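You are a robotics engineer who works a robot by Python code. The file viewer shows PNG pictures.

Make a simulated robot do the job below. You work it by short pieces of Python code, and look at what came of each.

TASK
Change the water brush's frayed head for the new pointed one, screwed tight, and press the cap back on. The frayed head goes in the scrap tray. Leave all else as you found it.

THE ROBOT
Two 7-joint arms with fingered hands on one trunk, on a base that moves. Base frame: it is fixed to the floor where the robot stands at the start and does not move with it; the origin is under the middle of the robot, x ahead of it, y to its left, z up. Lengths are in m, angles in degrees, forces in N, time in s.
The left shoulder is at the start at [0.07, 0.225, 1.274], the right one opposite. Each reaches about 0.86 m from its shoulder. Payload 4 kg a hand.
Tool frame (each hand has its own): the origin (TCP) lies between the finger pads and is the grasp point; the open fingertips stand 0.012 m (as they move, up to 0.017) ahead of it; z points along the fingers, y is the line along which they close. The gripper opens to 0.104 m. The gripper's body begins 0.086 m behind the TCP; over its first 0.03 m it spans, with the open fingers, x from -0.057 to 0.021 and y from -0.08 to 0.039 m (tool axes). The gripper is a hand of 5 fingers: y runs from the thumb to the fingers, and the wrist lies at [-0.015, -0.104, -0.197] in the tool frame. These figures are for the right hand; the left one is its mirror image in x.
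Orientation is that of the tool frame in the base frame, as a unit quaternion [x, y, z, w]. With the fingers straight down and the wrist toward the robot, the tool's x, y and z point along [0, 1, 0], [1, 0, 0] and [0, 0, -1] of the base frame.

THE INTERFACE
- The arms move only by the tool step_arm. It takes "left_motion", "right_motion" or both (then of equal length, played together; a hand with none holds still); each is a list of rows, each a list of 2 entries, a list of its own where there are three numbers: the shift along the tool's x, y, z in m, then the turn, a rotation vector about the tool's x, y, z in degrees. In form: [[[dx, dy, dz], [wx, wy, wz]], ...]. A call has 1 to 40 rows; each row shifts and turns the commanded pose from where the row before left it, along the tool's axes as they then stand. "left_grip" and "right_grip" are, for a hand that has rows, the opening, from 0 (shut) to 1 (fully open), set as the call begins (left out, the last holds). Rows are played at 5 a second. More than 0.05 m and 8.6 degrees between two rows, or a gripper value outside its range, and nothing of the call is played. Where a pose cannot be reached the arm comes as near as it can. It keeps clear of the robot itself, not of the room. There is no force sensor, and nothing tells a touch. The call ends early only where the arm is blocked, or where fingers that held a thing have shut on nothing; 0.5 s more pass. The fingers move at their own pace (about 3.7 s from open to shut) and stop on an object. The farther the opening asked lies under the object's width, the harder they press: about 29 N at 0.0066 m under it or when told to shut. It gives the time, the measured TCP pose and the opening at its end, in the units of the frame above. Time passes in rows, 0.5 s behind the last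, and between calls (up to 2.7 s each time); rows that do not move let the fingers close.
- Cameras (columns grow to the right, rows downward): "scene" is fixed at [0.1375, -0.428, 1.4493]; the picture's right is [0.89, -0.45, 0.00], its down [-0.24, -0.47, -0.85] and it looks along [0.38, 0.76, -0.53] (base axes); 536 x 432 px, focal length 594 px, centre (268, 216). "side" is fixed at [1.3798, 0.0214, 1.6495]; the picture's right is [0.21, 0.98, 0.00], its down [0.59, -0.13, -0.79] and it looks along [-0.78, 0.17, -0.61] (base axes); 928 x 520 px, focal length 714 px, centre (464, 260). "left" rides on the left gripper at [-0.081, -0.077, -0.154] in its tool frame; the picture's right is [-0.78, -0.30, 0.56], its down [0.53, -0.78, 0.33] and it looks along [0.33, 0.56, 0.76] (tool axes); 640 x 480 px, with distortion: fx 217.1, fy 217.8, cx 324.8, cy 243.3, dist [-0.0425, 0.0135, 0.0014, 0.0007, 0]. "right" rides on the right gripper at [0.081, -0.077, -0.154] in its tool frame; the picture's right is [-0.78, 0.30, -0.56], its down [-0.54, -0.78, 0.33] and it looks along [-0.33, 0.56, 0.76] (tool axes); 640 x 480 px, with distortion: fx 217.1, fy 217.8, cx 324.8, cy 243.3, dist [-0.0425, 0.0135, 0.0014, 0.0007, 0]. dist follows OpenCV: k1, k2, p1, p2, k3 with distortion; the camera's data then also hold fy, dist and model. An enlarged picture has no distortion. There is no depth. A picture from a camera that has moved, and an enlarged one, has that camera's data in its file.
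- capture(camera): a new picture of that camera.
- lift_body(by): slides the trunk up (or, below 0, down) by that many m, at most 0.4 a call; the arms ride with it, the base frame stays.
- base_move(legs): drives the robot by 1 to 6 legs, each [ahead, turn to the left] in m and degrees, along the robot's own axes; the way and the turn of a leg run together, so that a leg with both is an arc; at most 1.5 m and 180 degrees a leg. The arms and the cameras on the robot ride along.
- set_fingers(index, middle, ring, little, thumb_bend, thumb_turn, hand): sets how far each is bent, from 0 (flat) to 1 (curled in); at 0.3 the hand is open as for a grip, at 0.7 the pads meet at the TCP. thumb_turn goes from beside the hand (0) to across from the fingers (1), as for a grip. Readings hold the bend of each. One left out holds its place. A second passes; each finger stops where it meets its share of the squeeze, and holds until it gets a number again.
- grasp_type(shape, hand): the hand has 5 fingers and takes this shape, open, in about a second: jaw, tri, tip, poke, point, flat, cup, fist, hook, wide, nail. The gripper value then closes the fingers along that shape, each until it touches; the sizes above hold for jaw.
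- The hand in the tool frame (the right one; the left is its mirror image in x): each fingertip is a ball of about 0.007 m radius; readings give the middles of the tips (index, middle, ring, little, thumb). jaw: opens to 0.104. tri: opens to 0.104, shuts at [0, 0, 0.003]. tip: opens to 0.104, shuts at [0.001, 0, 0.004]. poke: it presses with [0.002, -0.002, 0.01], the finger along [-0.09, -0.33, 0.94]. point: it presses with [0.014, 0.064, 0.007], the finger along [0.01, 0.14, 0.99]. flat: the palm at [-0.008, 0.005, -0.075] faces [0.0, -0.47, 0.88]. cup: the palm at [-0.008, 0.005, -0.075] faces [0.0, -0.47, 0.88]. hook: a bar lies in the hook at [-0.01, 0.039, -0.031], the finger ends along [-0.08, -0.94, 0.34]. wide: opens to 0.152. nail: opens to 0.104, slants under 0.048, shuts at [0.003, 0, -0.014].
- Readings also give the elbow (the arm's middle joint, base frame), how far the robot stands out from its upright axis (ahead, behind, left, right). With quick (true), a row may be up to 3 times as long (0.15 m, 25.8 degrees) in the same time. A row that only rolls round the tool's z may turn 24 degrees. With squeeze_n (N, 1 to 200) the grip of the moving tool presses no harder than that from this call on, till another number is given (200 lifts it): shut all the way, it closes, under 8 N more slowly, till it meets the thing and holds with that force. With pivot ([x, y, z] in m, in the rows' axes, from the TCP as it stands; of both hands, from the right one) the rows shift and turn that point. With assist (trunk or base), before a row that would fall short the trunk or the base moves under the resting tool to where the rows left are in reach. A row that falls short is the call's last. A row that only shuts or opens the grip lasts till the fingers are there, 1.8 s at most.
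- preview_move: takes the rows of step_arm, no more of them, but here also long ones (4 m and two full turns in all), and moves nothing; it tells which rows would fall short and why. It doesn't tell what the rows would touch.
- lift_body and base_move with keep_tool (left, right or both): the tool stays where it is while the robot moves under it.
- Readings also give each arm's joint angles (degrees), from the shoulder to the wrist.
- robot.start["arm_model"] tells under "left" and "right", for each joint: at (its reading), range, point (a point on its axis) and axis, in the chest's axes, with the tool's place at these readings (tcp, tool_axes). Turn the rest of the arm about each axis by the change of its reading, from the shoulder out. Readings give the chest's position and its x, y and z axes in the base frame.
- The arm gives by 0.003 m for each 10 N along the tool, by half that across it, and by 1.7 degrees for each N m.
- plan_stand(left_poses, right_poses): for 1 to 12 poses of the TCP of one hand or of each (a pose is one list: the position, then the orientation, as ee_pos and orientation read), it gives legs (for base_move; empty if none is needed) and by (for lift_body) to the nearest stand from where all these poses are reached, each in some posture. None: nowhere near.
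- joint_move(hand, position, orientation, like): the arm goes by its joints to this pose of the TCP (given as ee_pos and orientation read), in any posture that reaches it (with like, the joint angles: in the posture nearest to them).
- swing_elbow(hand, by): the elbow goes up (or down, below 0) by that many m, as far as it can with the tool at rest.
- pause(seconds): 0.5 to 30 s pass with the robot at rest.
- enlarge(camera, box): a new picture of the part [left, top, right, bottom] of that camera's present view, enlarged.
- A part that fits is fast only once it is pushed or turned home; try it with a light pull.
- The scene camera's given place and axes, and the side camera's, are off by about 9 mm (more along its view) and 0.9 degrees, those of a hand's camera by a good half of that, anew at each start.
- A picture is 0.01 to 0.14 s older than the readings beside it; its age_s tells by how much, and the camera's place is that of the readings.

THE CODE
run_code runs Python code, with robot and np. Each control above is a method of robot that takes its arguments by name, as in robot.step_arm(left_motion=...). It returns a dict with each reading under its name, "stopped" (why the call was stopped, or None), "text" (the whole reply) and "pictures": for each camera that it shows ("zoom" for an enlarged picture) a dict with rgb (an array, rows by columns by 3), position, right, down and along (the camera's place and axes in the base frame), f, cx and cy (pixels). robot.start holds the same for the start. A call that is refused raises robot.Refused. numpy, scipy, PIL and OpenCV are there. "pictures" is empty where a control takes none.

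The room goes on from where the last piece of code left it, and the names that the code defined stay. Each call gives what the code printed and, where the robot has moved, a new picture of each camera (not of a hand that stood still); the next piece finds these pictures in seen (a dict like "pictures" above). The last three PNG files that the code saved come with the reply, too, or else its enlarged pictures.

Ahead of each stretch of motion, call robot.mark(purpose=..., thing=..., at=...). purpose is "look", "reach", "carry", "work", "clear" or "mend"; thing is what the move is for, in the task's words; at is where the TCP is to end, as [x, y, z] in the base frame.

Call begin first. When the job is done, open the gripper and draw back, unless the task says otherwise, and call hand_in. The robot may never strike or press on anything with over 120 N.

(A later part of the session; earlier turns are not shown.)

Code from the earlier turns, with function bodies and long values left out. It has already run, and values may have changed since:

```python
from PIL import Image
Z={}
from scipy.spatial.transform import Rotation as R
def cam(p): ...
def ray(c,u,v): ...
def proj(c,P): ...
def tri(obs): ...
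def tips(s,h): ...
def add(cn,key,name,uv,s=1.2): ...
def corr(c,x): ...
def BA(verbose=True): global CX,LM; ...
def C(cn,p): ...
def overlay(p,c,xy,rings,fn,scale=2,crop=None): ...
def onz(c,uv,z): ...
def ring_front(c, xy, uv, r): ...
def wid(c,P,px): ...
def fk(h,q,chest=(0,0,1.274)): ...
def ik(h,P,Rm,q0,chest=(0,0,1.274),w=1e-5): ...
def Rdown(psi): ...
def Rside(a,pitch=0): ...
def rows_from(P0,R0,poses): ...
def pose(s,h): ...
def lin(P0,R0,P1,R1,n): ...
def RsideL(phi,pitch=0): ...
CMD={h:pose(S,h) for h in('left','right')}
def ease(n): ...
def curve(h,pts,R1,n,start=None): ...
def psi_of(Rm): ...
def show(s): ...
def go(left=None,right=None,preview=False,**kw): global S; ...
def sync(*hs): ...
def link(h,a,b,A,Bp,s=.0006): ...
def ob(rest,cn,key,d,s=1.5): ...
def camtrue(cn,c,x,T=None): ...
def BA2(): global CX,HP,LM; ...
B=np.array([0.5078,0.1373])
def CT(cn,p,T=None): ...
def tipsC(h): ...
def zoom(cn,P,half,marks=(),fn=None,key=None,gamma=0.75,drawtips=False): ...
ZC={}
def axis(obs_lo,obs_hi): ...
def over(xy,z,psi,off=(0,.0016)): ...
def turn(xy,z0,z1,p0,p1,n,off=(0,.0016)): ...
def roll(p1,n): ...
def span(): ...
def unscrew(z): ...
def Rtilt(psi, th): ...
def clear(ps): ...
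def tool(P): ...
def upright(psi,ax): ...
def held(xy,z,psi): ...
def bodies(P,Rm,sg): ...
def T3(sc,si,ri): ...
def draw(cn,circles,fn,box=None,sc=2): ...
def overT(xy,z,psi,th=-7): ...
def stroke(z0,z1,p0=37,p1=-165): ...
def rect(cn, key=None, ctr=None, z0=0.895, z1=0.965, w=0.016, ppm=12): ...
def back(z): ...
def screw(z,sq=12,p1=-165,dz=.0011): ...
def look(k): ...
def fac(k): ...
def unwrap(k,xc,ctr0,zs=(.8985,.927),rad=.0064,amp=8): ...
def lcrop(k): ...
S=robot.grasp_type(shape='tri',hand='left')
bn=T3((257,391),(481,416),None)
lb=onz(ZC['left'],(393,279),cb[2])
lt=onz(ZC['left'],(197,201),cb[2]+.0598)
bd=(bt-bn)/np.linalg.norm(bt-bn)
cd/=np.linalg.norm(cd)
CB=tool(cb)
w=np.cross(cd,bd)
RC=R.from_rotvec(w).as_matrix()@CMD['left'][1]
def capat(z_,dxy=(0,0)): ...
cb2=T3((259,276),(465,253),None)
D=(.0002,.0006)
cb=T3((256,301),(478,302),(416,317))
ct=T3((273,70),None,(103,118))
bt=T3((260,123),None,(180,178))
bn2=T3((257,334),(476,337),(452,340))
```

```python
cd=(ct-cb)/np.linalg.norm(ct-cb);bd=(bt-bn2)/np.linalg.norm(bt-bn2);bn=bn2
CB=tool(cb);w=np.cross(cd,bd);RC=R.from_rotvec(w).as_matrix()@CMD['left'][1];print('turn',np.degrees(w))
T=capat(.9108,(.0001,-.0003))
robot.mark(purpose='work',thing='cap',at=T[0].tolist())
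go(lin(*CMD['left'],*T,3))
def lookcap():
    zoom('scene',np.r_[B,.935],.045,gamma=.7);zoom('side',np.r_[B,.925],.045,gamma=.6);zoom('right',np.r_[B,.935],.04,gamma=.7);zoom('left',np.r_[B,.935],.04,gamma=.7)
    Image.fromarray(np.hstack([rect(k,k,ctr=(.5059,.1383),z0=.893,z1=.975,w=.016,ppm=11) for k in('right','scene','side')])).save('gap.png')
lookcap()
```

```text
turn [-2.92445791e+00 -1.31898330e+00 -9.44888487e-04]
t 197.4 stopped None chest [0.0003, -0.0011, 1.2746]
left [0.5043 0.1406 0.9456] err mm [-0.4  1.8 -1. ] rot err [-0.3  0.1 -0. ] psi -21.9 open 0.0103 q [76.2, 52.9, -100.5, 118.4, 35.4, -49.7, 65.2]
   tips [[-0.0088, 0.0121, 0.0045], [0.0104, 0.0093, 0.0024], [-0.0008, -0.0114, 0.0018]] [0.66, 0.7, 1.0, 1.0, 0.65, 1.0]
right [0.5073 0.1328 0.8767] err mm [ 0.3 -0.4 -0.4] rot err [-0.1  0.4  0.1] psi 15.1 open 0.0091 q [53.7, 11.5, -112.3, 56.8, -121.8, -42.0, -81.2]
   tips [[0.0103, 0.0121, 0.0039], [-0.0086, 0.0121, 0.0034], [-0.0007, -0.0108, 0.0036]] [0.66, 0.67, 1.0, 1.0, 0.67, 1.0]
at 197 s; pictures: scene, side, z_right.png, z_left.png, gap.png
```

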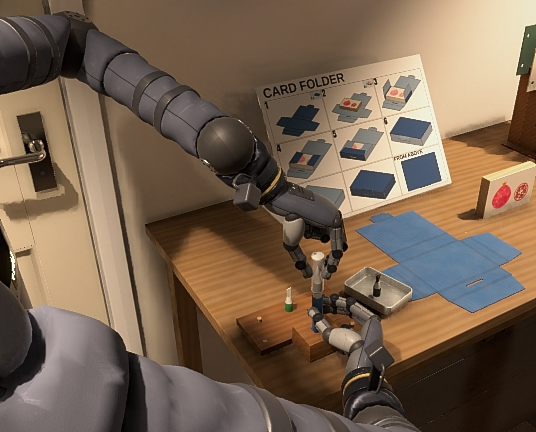

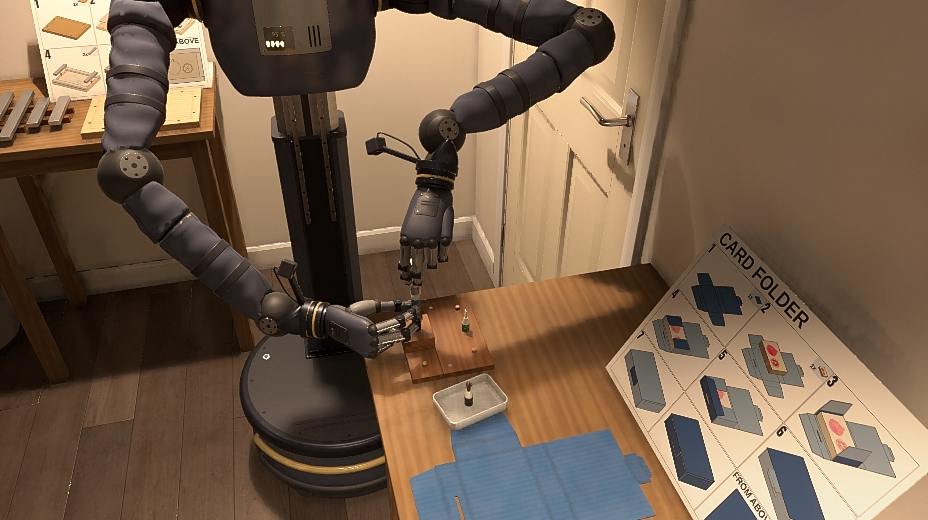

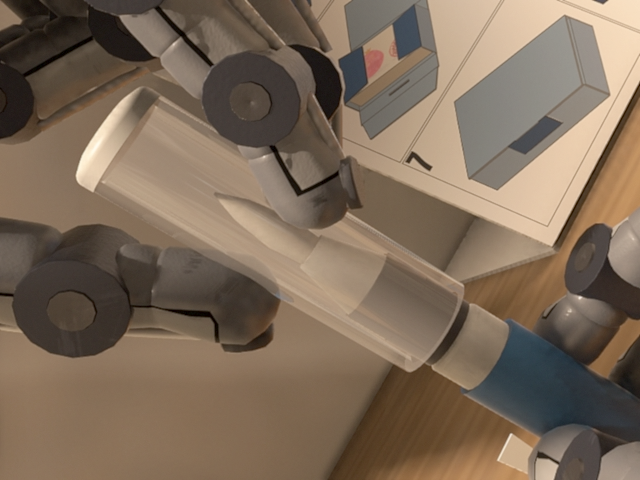

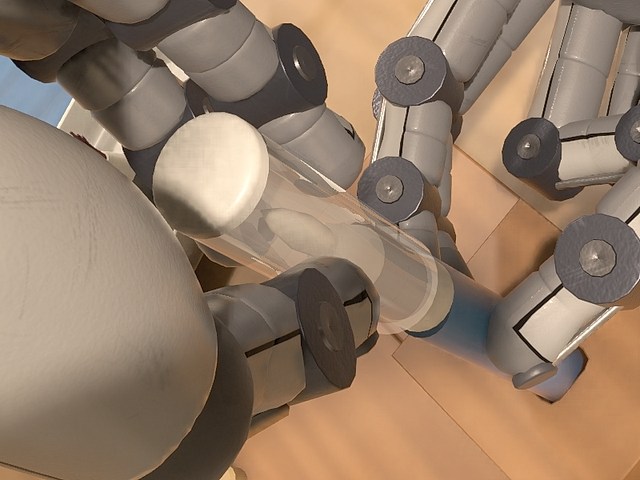

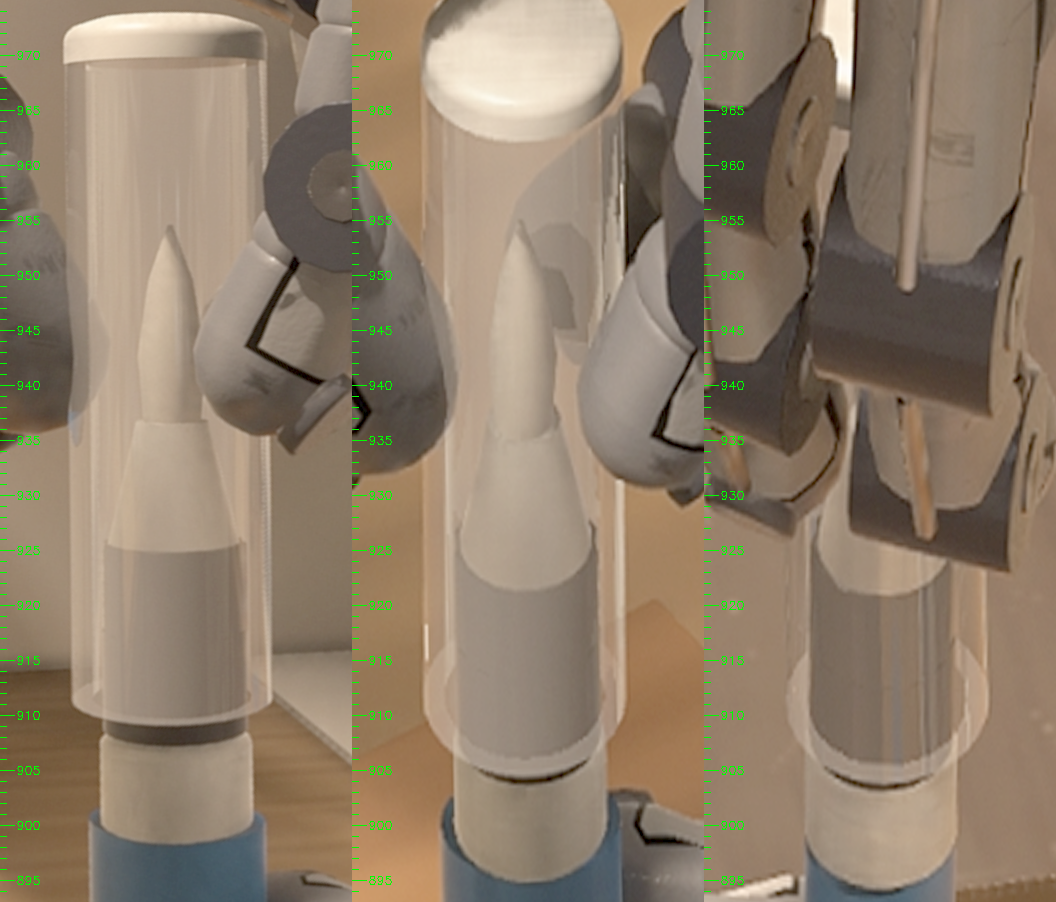

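```python
D=(.0005,-.0009)
robot.mark(purpose='work',thing='cap',at=capat(.9005,D)[0].tolist())
go([capat(z_,D) for z_ in(.9106,.9098,.9087,.9073,.9058)])
lookcap()
```

```text
t 198.8 stopped None chest [0.0003, -0.0011, 1.2746]
left [0.5075 0.1406 0.9398] err mm [ 2.3  2.4 -1.8] rot err [-0.2  0.2 -0. ] psi -21.9 open 0.0102 q [75.3, 52.5, -100.5, 117.6, 34.5, -49.3, 65.4]
   tips [[-0.0088, 0.0121, 0.0045], [0.01, 0.0082, 0.0035], [-0.0018, -0.0133, 0.0022]] [0.66, 0.7, 1.0, 1.0, 0.65, 1.0]
right [0.5074 0.1328 0.8767] err mm [ 0.4 -0.4 -0.4] rot err [-0.1  0.4  0.1] psi 15.1 open 0.0091 q [53.7, 11.5, -112.3, 56.8, -121.8, -42.0, -81.2]
   tips [[0.0103, 0.0121, 0.0039], [-0.0086, 0.0121, 0.0034], [-0.0007, -0.0108, 0.0036]] [0.66, 0.67, 1.0, 1.0, 0.67, 1.0]
at 199 s; pictures: scene, left, side, z_right.png, z_left.png, gap.png
```

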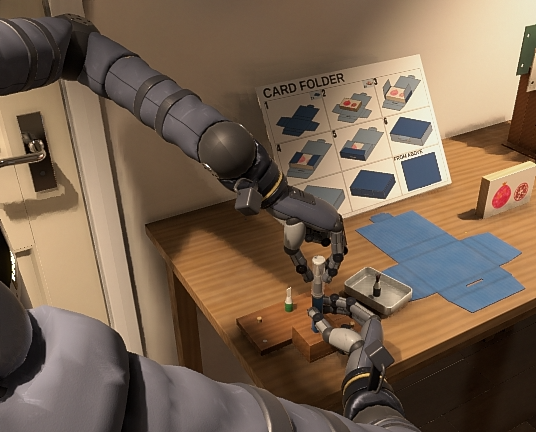

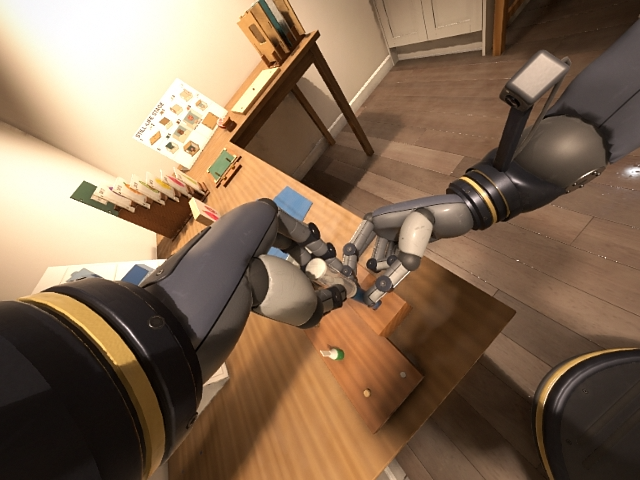

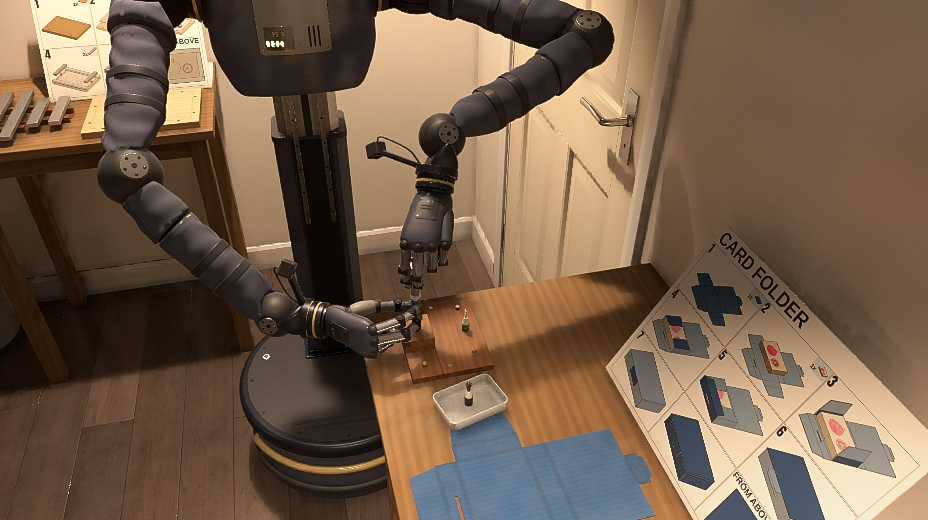

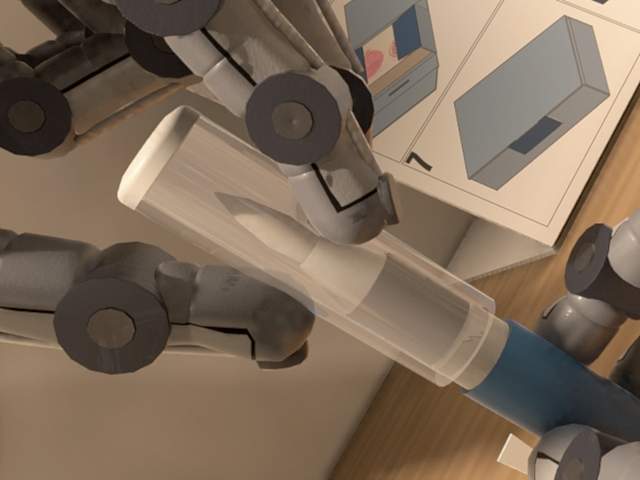

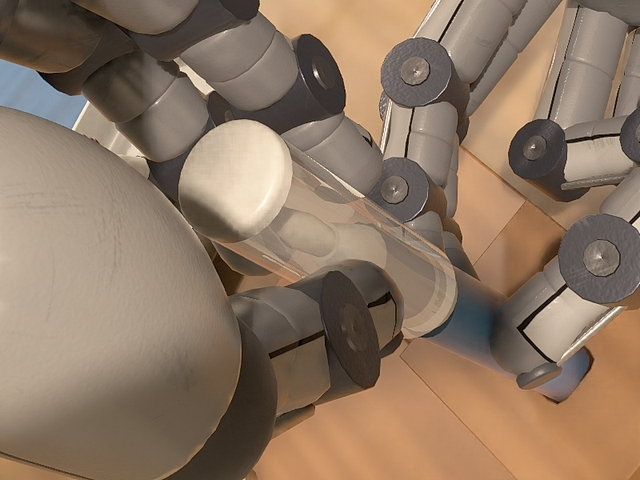

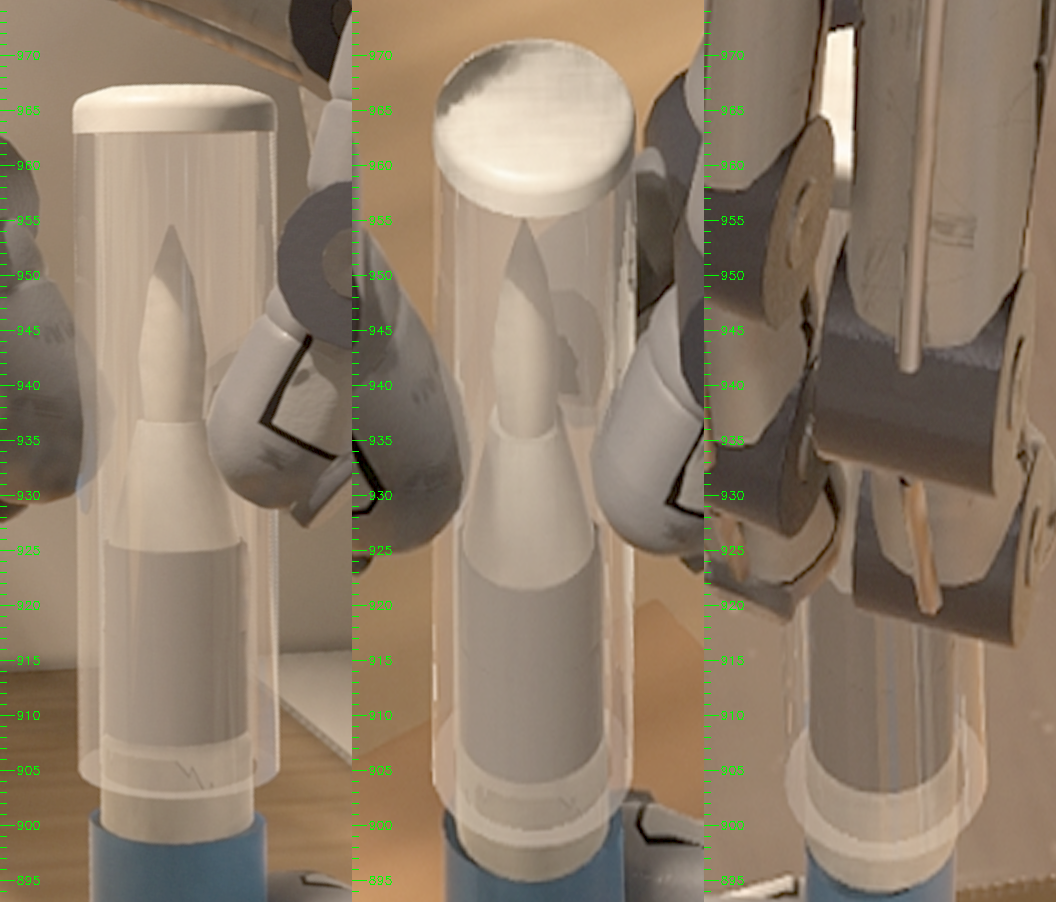

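```python
D=(.0002,-.0010)
robot.mark(purpose='work',thing='cap',at=capat(.8965,D)[0].tolist())
go([capat(z_,D) for z_ in(.904,.902,.900,.898,.8965)])
lookcap()
```

```text
t 200.1 stopped None chest [-0.0005, -0.0003, 1.2736]
left [0.5058 0.1403 0.9358] err mm [0.8 2.4 3.5] rot err [-0.2  0.  -0. ] psi -21.9 open 0.0103 q [74.5, 52.4, -100.4, 117.2, 33.4, -48.8, 65.7]
   tips [[-0.0088, 0.0121, 0.0045], [0.0101, 0.0077, 0.0014], [-0.0018, -0.0133, 0.0022]] [0.66, 0.7, 1.0, 1.0, 0.65, 1.0]
right [0.5073 0.1324 0.8767] err mm [ 0.3 -0.8 -0.4] rot err [-0.1  0.4  0.1] psi 15.1 open 0.0095 q [53.7, 11.5, -112.3, 56.6, -121.8, -42.1, -81.1]
   tips [[0.0099, 0.012, 0.003], [-0.0086, 0.0121, 0.0034], [-0.0007, -0.0108, 0.0036]] [0.67, 0.67, 1.0, 1.0, 0.67, 1.0]
at 200 s; pictures: scene, left, side, z_right.png, z_left.png, gap.png
```

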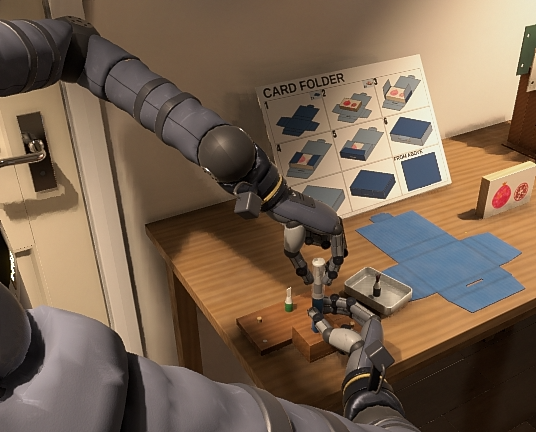

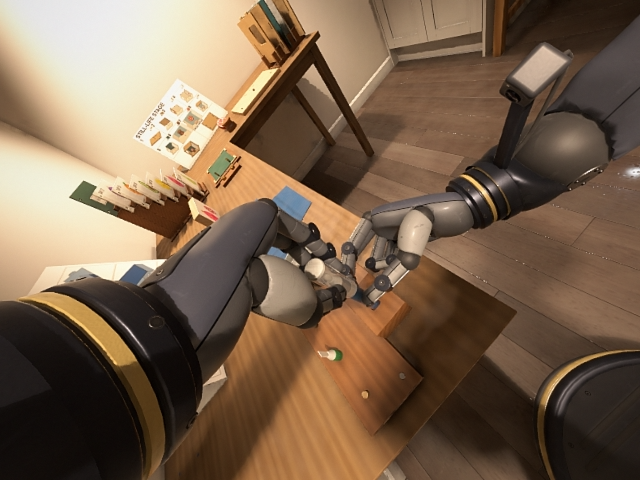

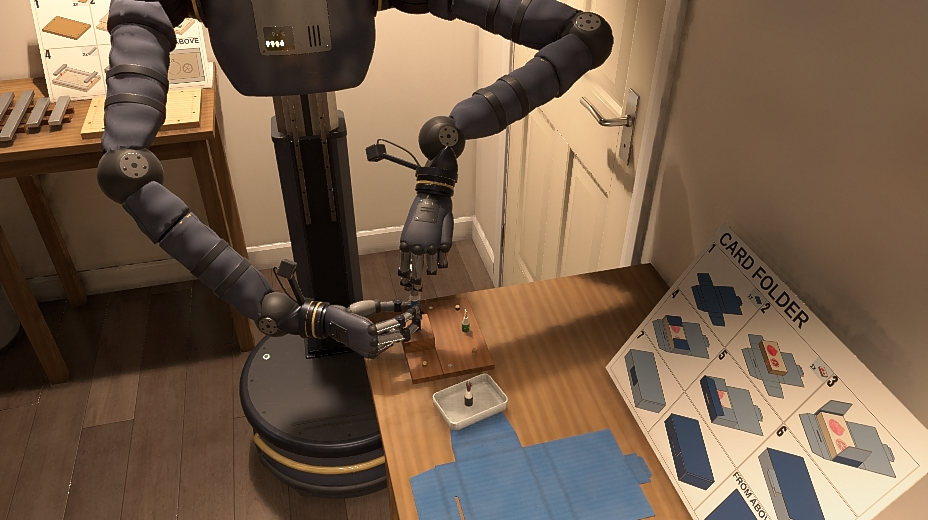

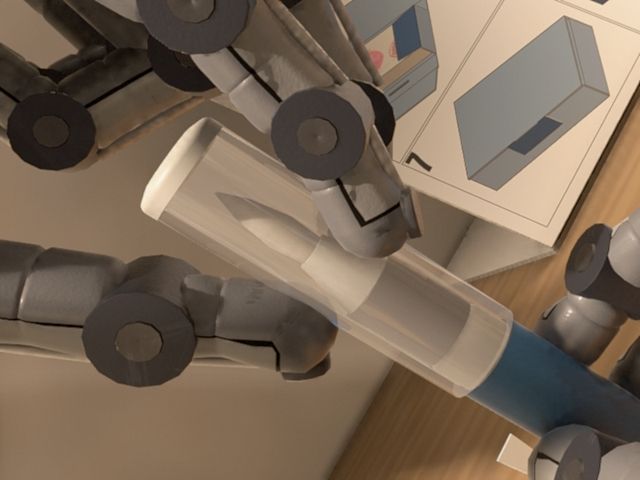

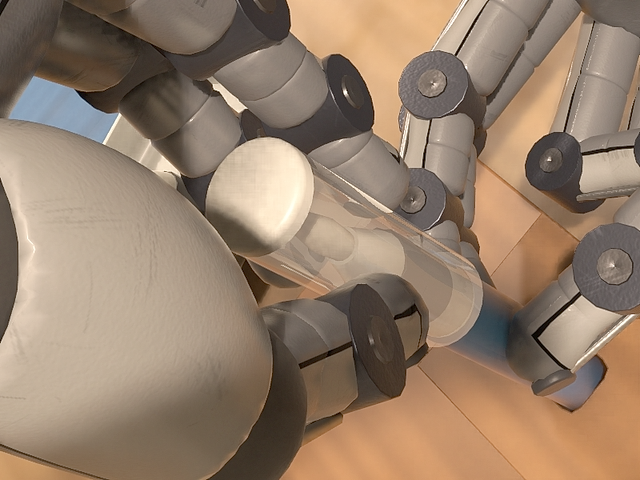

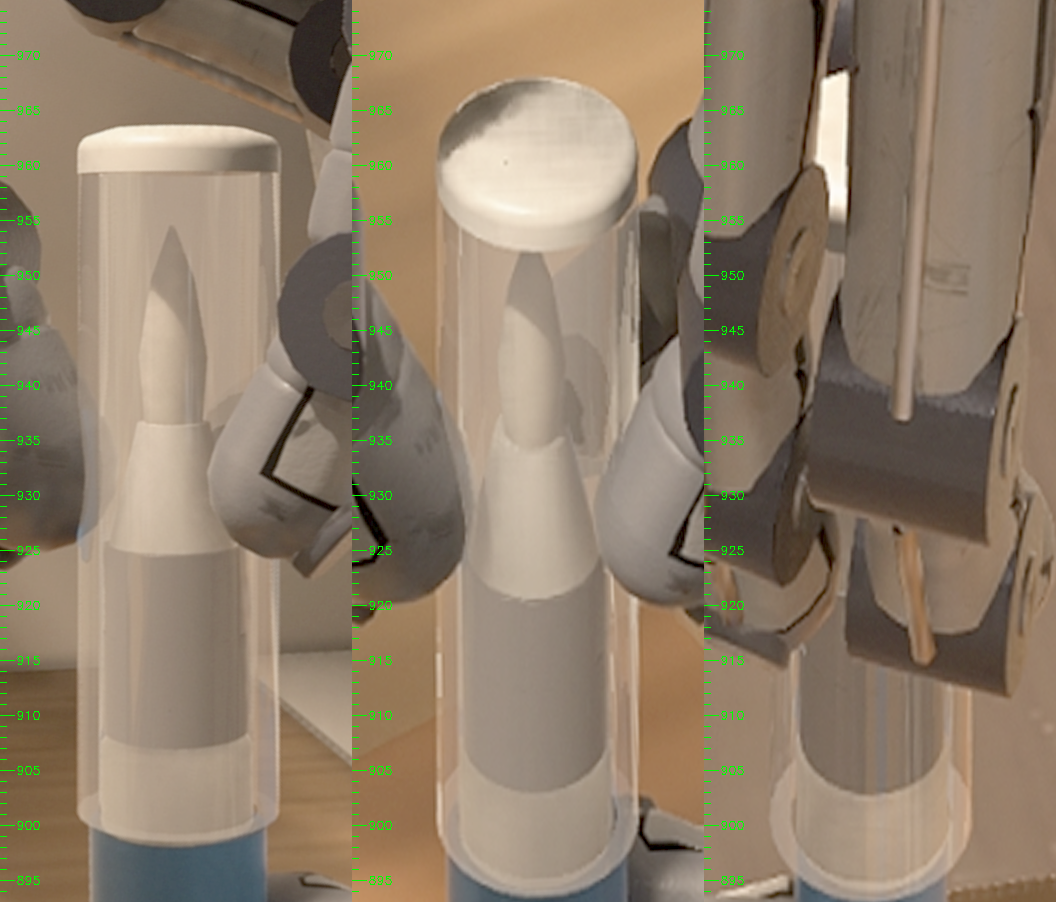

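```python
import inspect
print(CMD)
print(capat(.9012,D), D)
print(S['text'])
lookcap()
```

```text
{'left': (array([0.50496398, 0.13789108, 0.93228817]), array([[ 0.37478271,  0.92577435,  0.04979728],
       [ 0.92641222, -0.37187141, -0.05892415],
       [-0.03603228,  0.06821656, -0.99701965]])), 'right': (array([0.50701764, 0.13316815, 0.8771    ]), array([[-0.        ,  0.96592583, -0.25881905],
       [ 0.        ,  0.25881905,  0.96592583],
       [ 1.        ,  0.        , -0.        ]]))}
(array([0.50492432, 0.13797565, 0.93698817]), array([[ 0.37478271,  0.92577435,  0.04979728],
       [ 0.92641222, -0.37187141, -0.05892415],
       [-0.03603228,  0.06821656, -0.99701965]])) (0.0002, -0.001)
t: 200.1
left_ee_pos: [0.5058, 0.1403, 0.9358]
left_orientation: [0.828, 0.559, 0.003, 0.04]
left_opening: 0.0103
left_shape: tri
left_bend: [0.66, 0.7, 1.0, 1.0, 0.65, 1.0]
left_fingertips: [[-0.0088, 0.0121, 0.0045], [0.0101, 0.0077, 0.0014], [0.025, -0.0039, -0.0645], [0.0374, -0.0061, -0.0703], [-0.0018, -0.0133, 0.0022]]
left_joint angles: [74.5, 52.4, -100.4, 117.2, 33.4, -48.8, 65.7]
left_elbow: [0.2807, 0.4759, 1.2115]
right_ee_pos: [0.5073, 0.1324, 0.8767]
right_orientation: [-0.432, -0.56, -0.428, 0.563]
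right_opening: 0.0095
right_shape: tri
right_bend: [0.67, 0.67, 1.0, 1.0, 0.67, 1.0]
right_fingertips: [[0.0099, 0.012, 0.003], [-0.0086, 0.0121, 0.0034], [-0.0256, -0.0043, -0.0647], [-0.0381, -0.0059, -0.0713], [-0.0007, -0.0108, 0.0036]]
right_joint angles: [53.7, 11.5, -112.3, 56.6, -121.8, -42.1, -81.1]
right_elbow: [0.3296, -0.2734, 1.0742]
left joints allow a turn about the tool's z of: [30.0, -120.0]
trunk travel left (down, up): [-0.769, 0.171]
robot x, y, heading: [-0.0029, 0.0019, 0.0]
stands out: [0.571, 0.27, 0.543, 0.352]
chest position: [-0.0005, -0.0003, 1.2736]
chest axes: [[1.0, 0.0, 0.0004], [0.0, 1.0, 0.0001], [-0.0004, -0.0001, 1.0]]
at 200 s; pictures: z_right.png, z_left.png, gap.png
```

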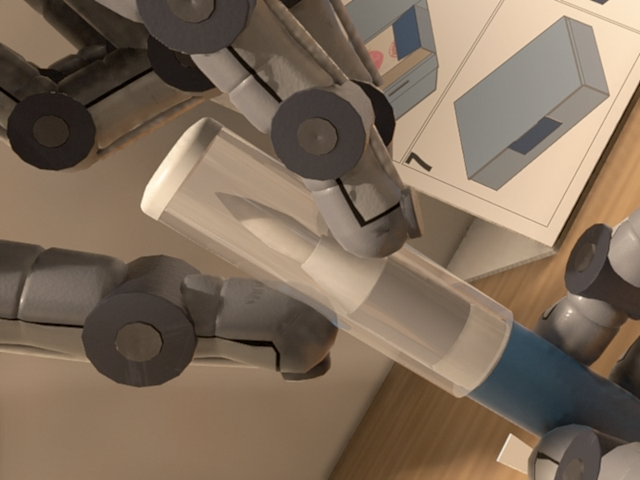

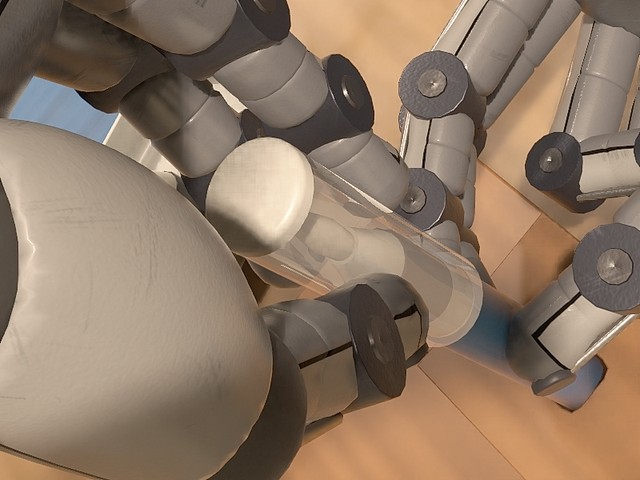

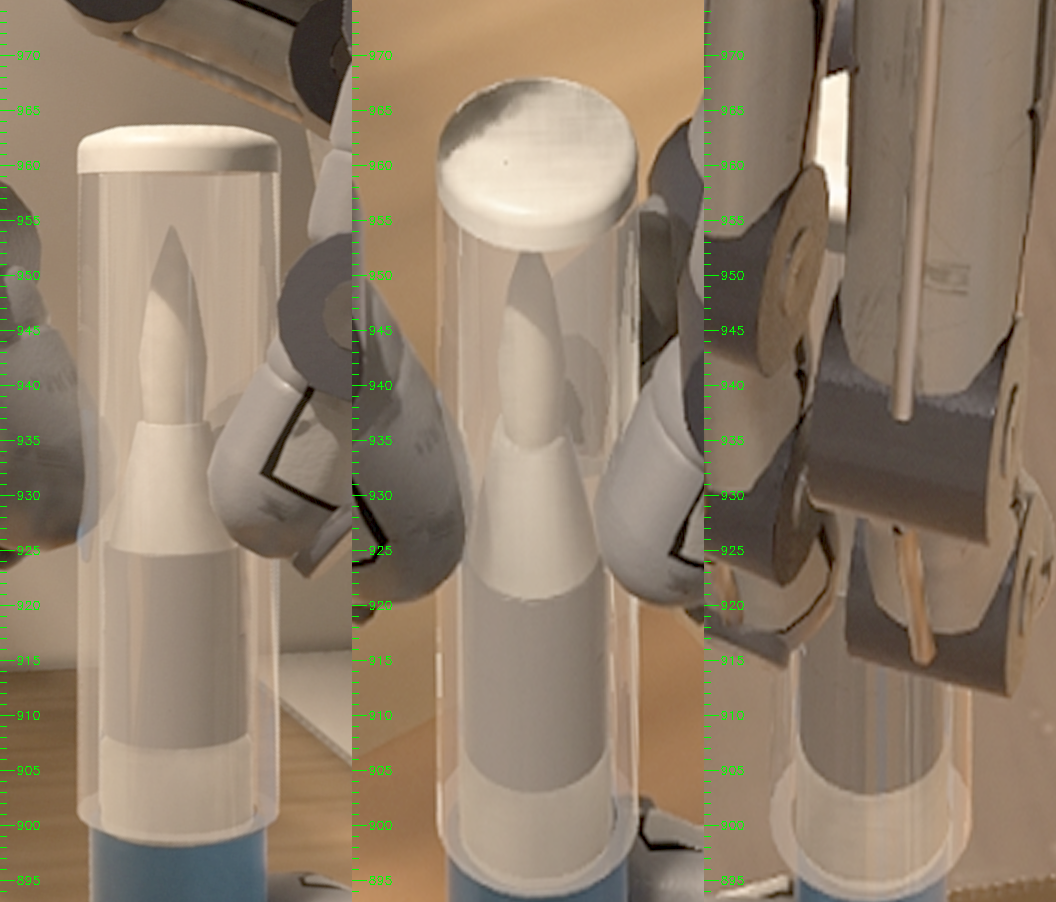

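```python
robot.mark(purpose='work',thing='cap',at=list(capat(.9028,D)[0]))
go([capat(z_,D) for z_ in (.899,.9015,.9028)])
lookcap()
```

```text
t 201.2 stopped None chest [0.0003, -0.0002, 1.2738]
left [0.505  0.1397 0.9364] err mm [ 0.1  1.7 -2.2] rot err [-0.2  0.2 -0. ] psi -21.9 open 0.0102 q [74.8, 52.4, -100.3, 117.5, 34.1, -49.3, 65.5]
   tips [[-0.0088, 0.0121, 0.0045], [0.0105, 0.0067, 0.003], [-0.0018, -0.0133, 0.0022]] [0.66, 0.7, 1.0, 1.0, 0.65, 1.0]
right [0.5074 0.1326 0.8767] err mm [ 0.4 -0.6 -0.4] rot err [-0.1  0.4  0.1] psi 15.1 open 0.0095 q [53.8, 11.5, -112.3, 56.8, -121.8, -42.0, -81.2]
   tips [[0.0099, 0.012, 0.003], [-0.0086, 0.0121, 0.0034], [-0.0007, -0.0108, 0.0036]] [0.67, 0.67, 1.0, 1.0, 0.67, 1.0]
at 201 s; pictures: scene, side, z_right.png, z_left.png, gap.png
```

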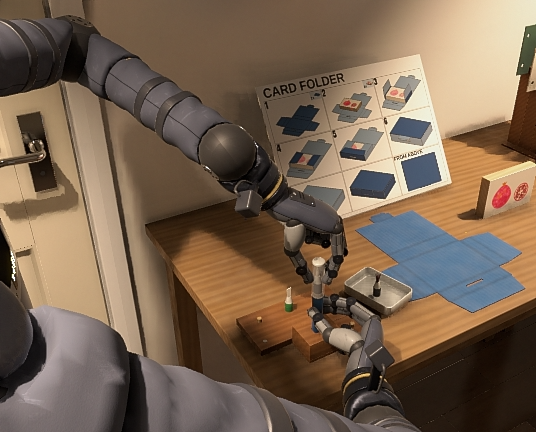

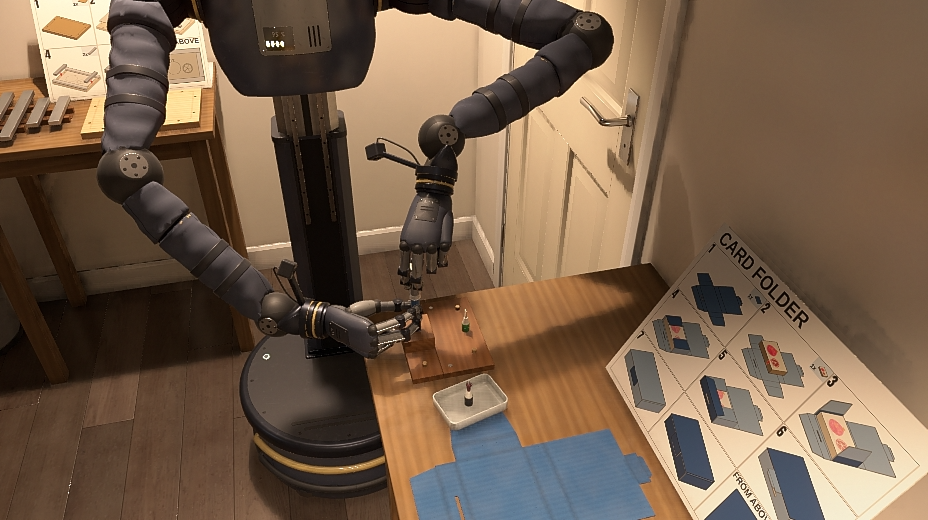

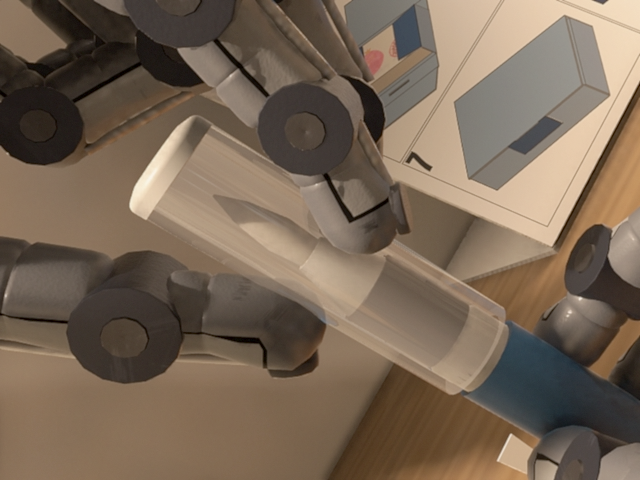

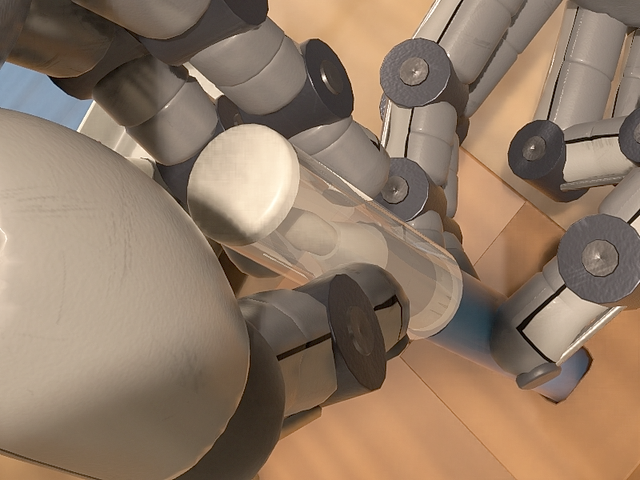

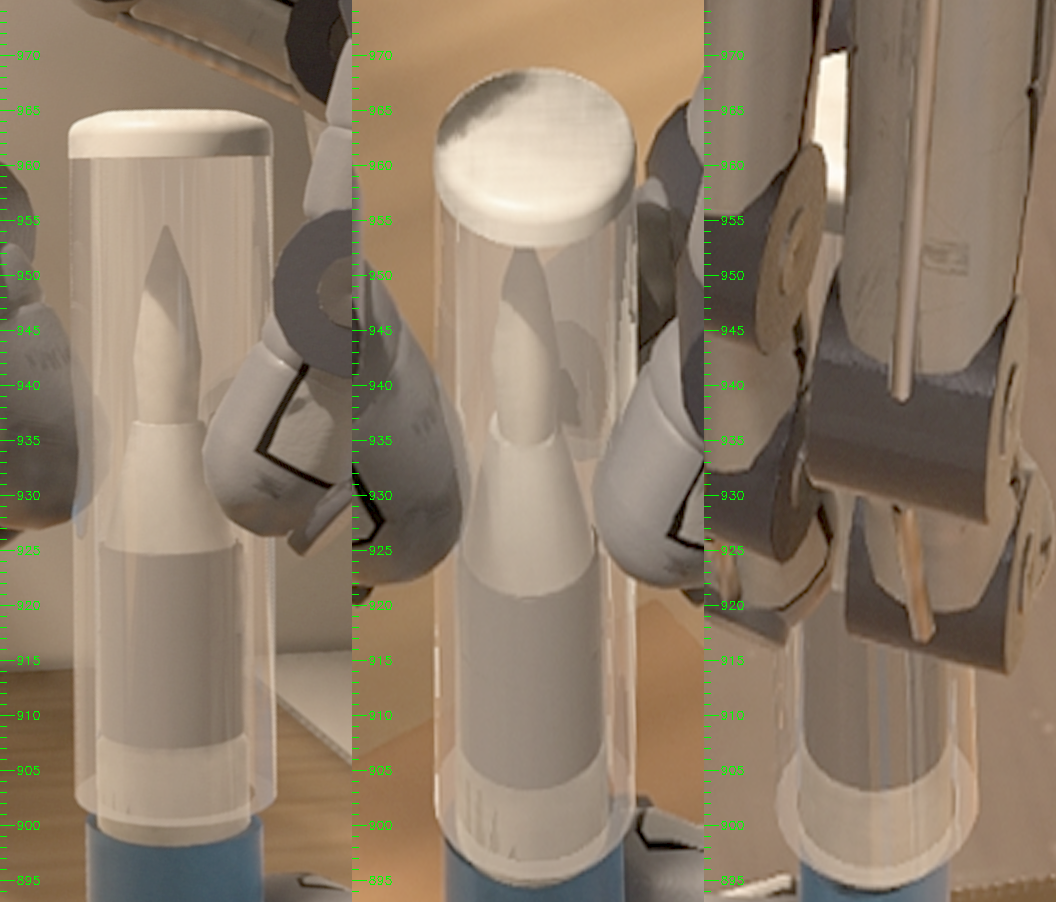

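```python
import os,glob
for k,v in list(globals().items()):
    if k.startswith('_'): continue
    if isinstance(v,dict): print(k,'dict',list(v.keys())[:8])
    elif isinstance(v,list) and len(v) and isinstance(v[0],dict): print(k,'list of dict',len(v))
print(sorted((round(os.path.getmtime(f))%100000,f) for f in glob.glob('*.png')))
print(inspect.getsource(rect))
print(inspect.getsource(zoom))
print(bn,bd,CB)
```

```text
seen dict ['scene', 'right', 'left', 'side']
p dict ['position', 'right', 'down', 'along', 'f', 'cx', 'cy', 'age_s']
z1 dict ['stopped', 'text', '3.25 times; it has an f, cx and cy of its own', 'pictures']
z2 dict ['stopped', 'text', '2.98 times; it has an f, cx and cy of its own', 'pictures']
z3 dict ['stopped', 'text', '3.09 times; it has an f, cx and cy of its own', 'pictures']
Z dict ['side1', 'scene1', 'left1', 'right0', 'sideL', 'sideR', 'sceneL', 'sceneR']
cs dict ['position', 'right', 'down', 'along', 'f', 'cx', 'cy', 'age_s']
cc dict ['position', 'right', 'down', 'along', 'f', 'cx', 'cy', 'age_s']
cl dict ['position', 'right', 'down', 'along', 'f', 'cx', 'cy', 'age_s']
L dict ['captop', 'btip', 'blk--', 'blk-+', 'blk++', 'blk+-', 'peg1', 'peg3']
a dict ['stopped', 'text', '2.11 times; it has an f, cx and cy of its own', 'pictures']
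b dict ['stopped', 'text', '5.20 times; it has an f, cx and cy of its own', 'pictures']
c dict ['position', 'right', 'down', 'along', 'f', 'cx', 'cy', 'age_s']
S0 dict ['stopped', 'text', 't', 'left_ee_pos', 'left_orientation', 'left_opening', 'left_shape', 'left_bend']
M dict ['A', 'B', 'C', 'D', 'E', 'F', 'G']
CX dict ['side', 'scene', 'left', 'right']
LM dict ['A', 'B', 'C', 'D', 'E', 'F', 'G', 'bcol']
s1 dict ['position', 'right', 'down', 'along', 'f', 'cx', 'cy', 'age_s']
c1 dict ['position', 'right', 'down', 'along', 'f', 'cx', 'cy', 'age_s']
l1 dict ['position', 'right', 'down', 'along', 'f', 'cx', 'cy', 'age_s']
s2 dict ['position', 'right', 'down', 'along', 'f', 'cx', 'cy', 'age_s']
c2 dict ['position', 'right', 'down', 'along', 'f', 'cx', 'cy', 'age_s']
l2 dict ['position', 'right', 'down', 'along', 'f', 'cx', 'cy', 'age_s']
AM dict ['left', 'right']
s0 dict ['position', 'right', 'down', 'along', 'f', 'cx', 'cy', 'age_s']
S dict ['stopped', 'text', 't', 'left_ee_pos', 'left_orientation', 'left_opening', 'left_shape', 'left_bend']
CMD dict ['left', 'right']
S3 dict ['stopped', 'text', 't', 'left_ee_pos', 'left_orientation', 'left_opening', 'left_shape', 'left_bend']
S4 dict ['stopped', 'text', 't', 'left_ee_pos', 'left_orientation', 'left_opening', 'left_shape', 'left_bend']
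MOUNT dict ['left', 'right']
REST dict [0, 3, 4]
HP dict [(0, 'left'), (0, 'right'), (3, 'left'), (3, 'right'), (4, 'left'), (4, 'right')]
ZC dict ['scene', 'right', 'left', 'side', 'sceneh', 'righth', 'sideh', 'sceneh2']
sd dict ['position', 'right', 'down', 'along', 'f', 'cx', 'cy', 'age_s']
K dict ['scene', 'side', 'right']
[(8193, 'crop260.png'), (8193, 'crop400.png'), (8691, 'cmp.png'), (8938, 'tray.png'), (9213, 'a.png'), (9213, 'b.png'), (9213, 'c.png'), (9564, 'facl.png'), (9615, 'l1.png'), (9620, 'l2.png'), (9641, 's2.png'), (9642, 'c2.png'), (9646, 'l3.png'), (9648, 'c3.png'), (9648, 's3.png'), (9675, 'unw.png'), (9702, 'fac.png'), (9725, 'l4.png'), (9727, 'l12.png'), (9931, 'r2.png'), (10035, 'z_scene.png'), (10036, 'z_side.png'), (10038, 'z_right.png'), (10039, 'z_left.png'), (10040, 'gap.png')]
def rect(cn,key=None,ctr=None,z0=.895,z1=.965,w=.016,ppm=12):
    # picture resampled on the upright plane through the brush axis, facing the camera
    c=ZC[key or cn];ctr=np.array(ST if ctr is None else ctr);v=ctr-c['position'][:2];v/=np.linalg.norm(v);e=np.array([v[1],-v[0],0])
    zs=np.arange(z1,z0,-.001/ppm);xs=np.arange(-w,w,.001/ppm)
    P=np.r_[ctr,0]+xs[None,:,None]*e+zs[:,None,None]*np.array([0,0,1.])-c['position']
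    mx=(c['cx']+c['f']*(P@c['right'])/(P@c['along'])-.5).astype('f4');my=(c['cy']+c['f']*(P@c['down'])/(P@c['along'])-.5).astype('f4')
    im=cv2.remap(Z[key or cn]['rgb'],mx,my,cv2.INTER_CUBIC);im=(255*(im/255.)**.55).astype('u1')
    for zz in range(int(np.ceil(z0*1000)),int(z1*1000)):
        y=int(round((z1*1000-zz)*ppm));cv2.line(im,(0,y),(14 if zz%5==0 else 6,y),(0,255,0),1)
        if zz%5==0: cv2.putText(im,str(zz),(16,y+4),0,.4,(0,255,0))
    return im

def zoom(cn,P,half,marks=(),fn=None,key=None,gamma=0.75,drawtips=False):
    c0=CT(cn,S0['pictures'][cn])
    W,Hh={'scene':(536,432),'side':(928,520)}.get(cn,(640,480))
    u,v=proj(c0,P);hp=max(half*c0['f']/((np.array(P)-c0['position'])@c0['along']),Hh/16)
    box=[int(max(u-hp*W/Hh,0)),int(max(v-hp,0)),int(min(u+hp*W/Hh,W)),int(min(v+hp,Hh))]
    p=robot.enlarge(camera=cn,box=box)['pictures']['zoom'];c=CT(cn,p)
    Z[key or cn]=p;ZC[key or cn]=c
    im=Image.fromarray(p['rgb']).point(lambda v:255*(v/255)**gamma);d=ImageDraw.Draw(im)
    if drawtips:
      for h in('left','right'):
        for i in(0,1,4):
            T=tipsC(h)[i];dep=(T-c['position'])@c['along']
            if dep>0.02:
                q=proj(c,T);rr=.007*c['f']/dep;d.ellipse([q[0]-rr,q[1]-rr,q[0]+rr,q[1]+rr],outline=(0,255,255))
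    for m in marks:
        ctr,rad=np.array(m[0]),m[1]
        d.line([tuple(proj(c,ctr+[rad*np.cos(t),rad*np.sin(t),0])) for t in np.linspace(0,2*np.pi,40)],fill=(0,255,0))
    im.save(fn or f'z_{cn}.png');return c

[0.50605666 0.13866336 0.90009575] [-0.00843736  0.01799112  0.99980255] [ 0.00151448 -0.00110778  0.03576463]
at 201 s; pictures: none, as the robot has not moved
```

```python
HIST={}
def keep(n): HIST[n]={k:(Z[k],ZC[k]) for k in('right','scene','side','left')}
keep('pull1')
robot.mark(purpose='work',thing='cap',at=list(capat(.916,D)[0]))
go([capat(z_,D) for z_ in (.906,.912,.916)],left_grip=0,squeeze_n=24)
lookcap();keep('lift')
```

```text
t 202.2 stopped None chest [0.0003, -0.0002, 1.2738]
left [0.5056 0.1393 0.9517] err mm [ 0.8  1.1 -0.1] rot err [-0.3  0.1 -0. ] psi -21.9 open 0.0079 q [76.3, 53.1, -99.6, 118.9, 36.3, -50.3, 64.5]
   tips [[-0.0032, 0.0169, 0.0046], [0.0103, -0.0016, -0.002], [-0.0048, -0.0089, 0.0016]] [0.61, 0.74, 1.0, 1.0, 0.66, 1.0]
right [0.5076 0.1331 0.8767] err mm [ 0.6 -0.1 -0.4] rot err [-0.1  0.4  0.1] psi 15.1 open 0.0095 q [53.7, 11.5, -112.3, 56.7, -121.8, -42.0, -81.2]
   tips [[0.0099, 0.012, 0.003], [-0.0086, 0.0121, 0.0034], [-0.0007, -0.0108, 0.0036]] [0.67, 0.67, 1.0, 1.0, 0.67, 1.0]
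at 202 s; pictures: scene, left, side, z_right.png, z_left.png, gap.png
```

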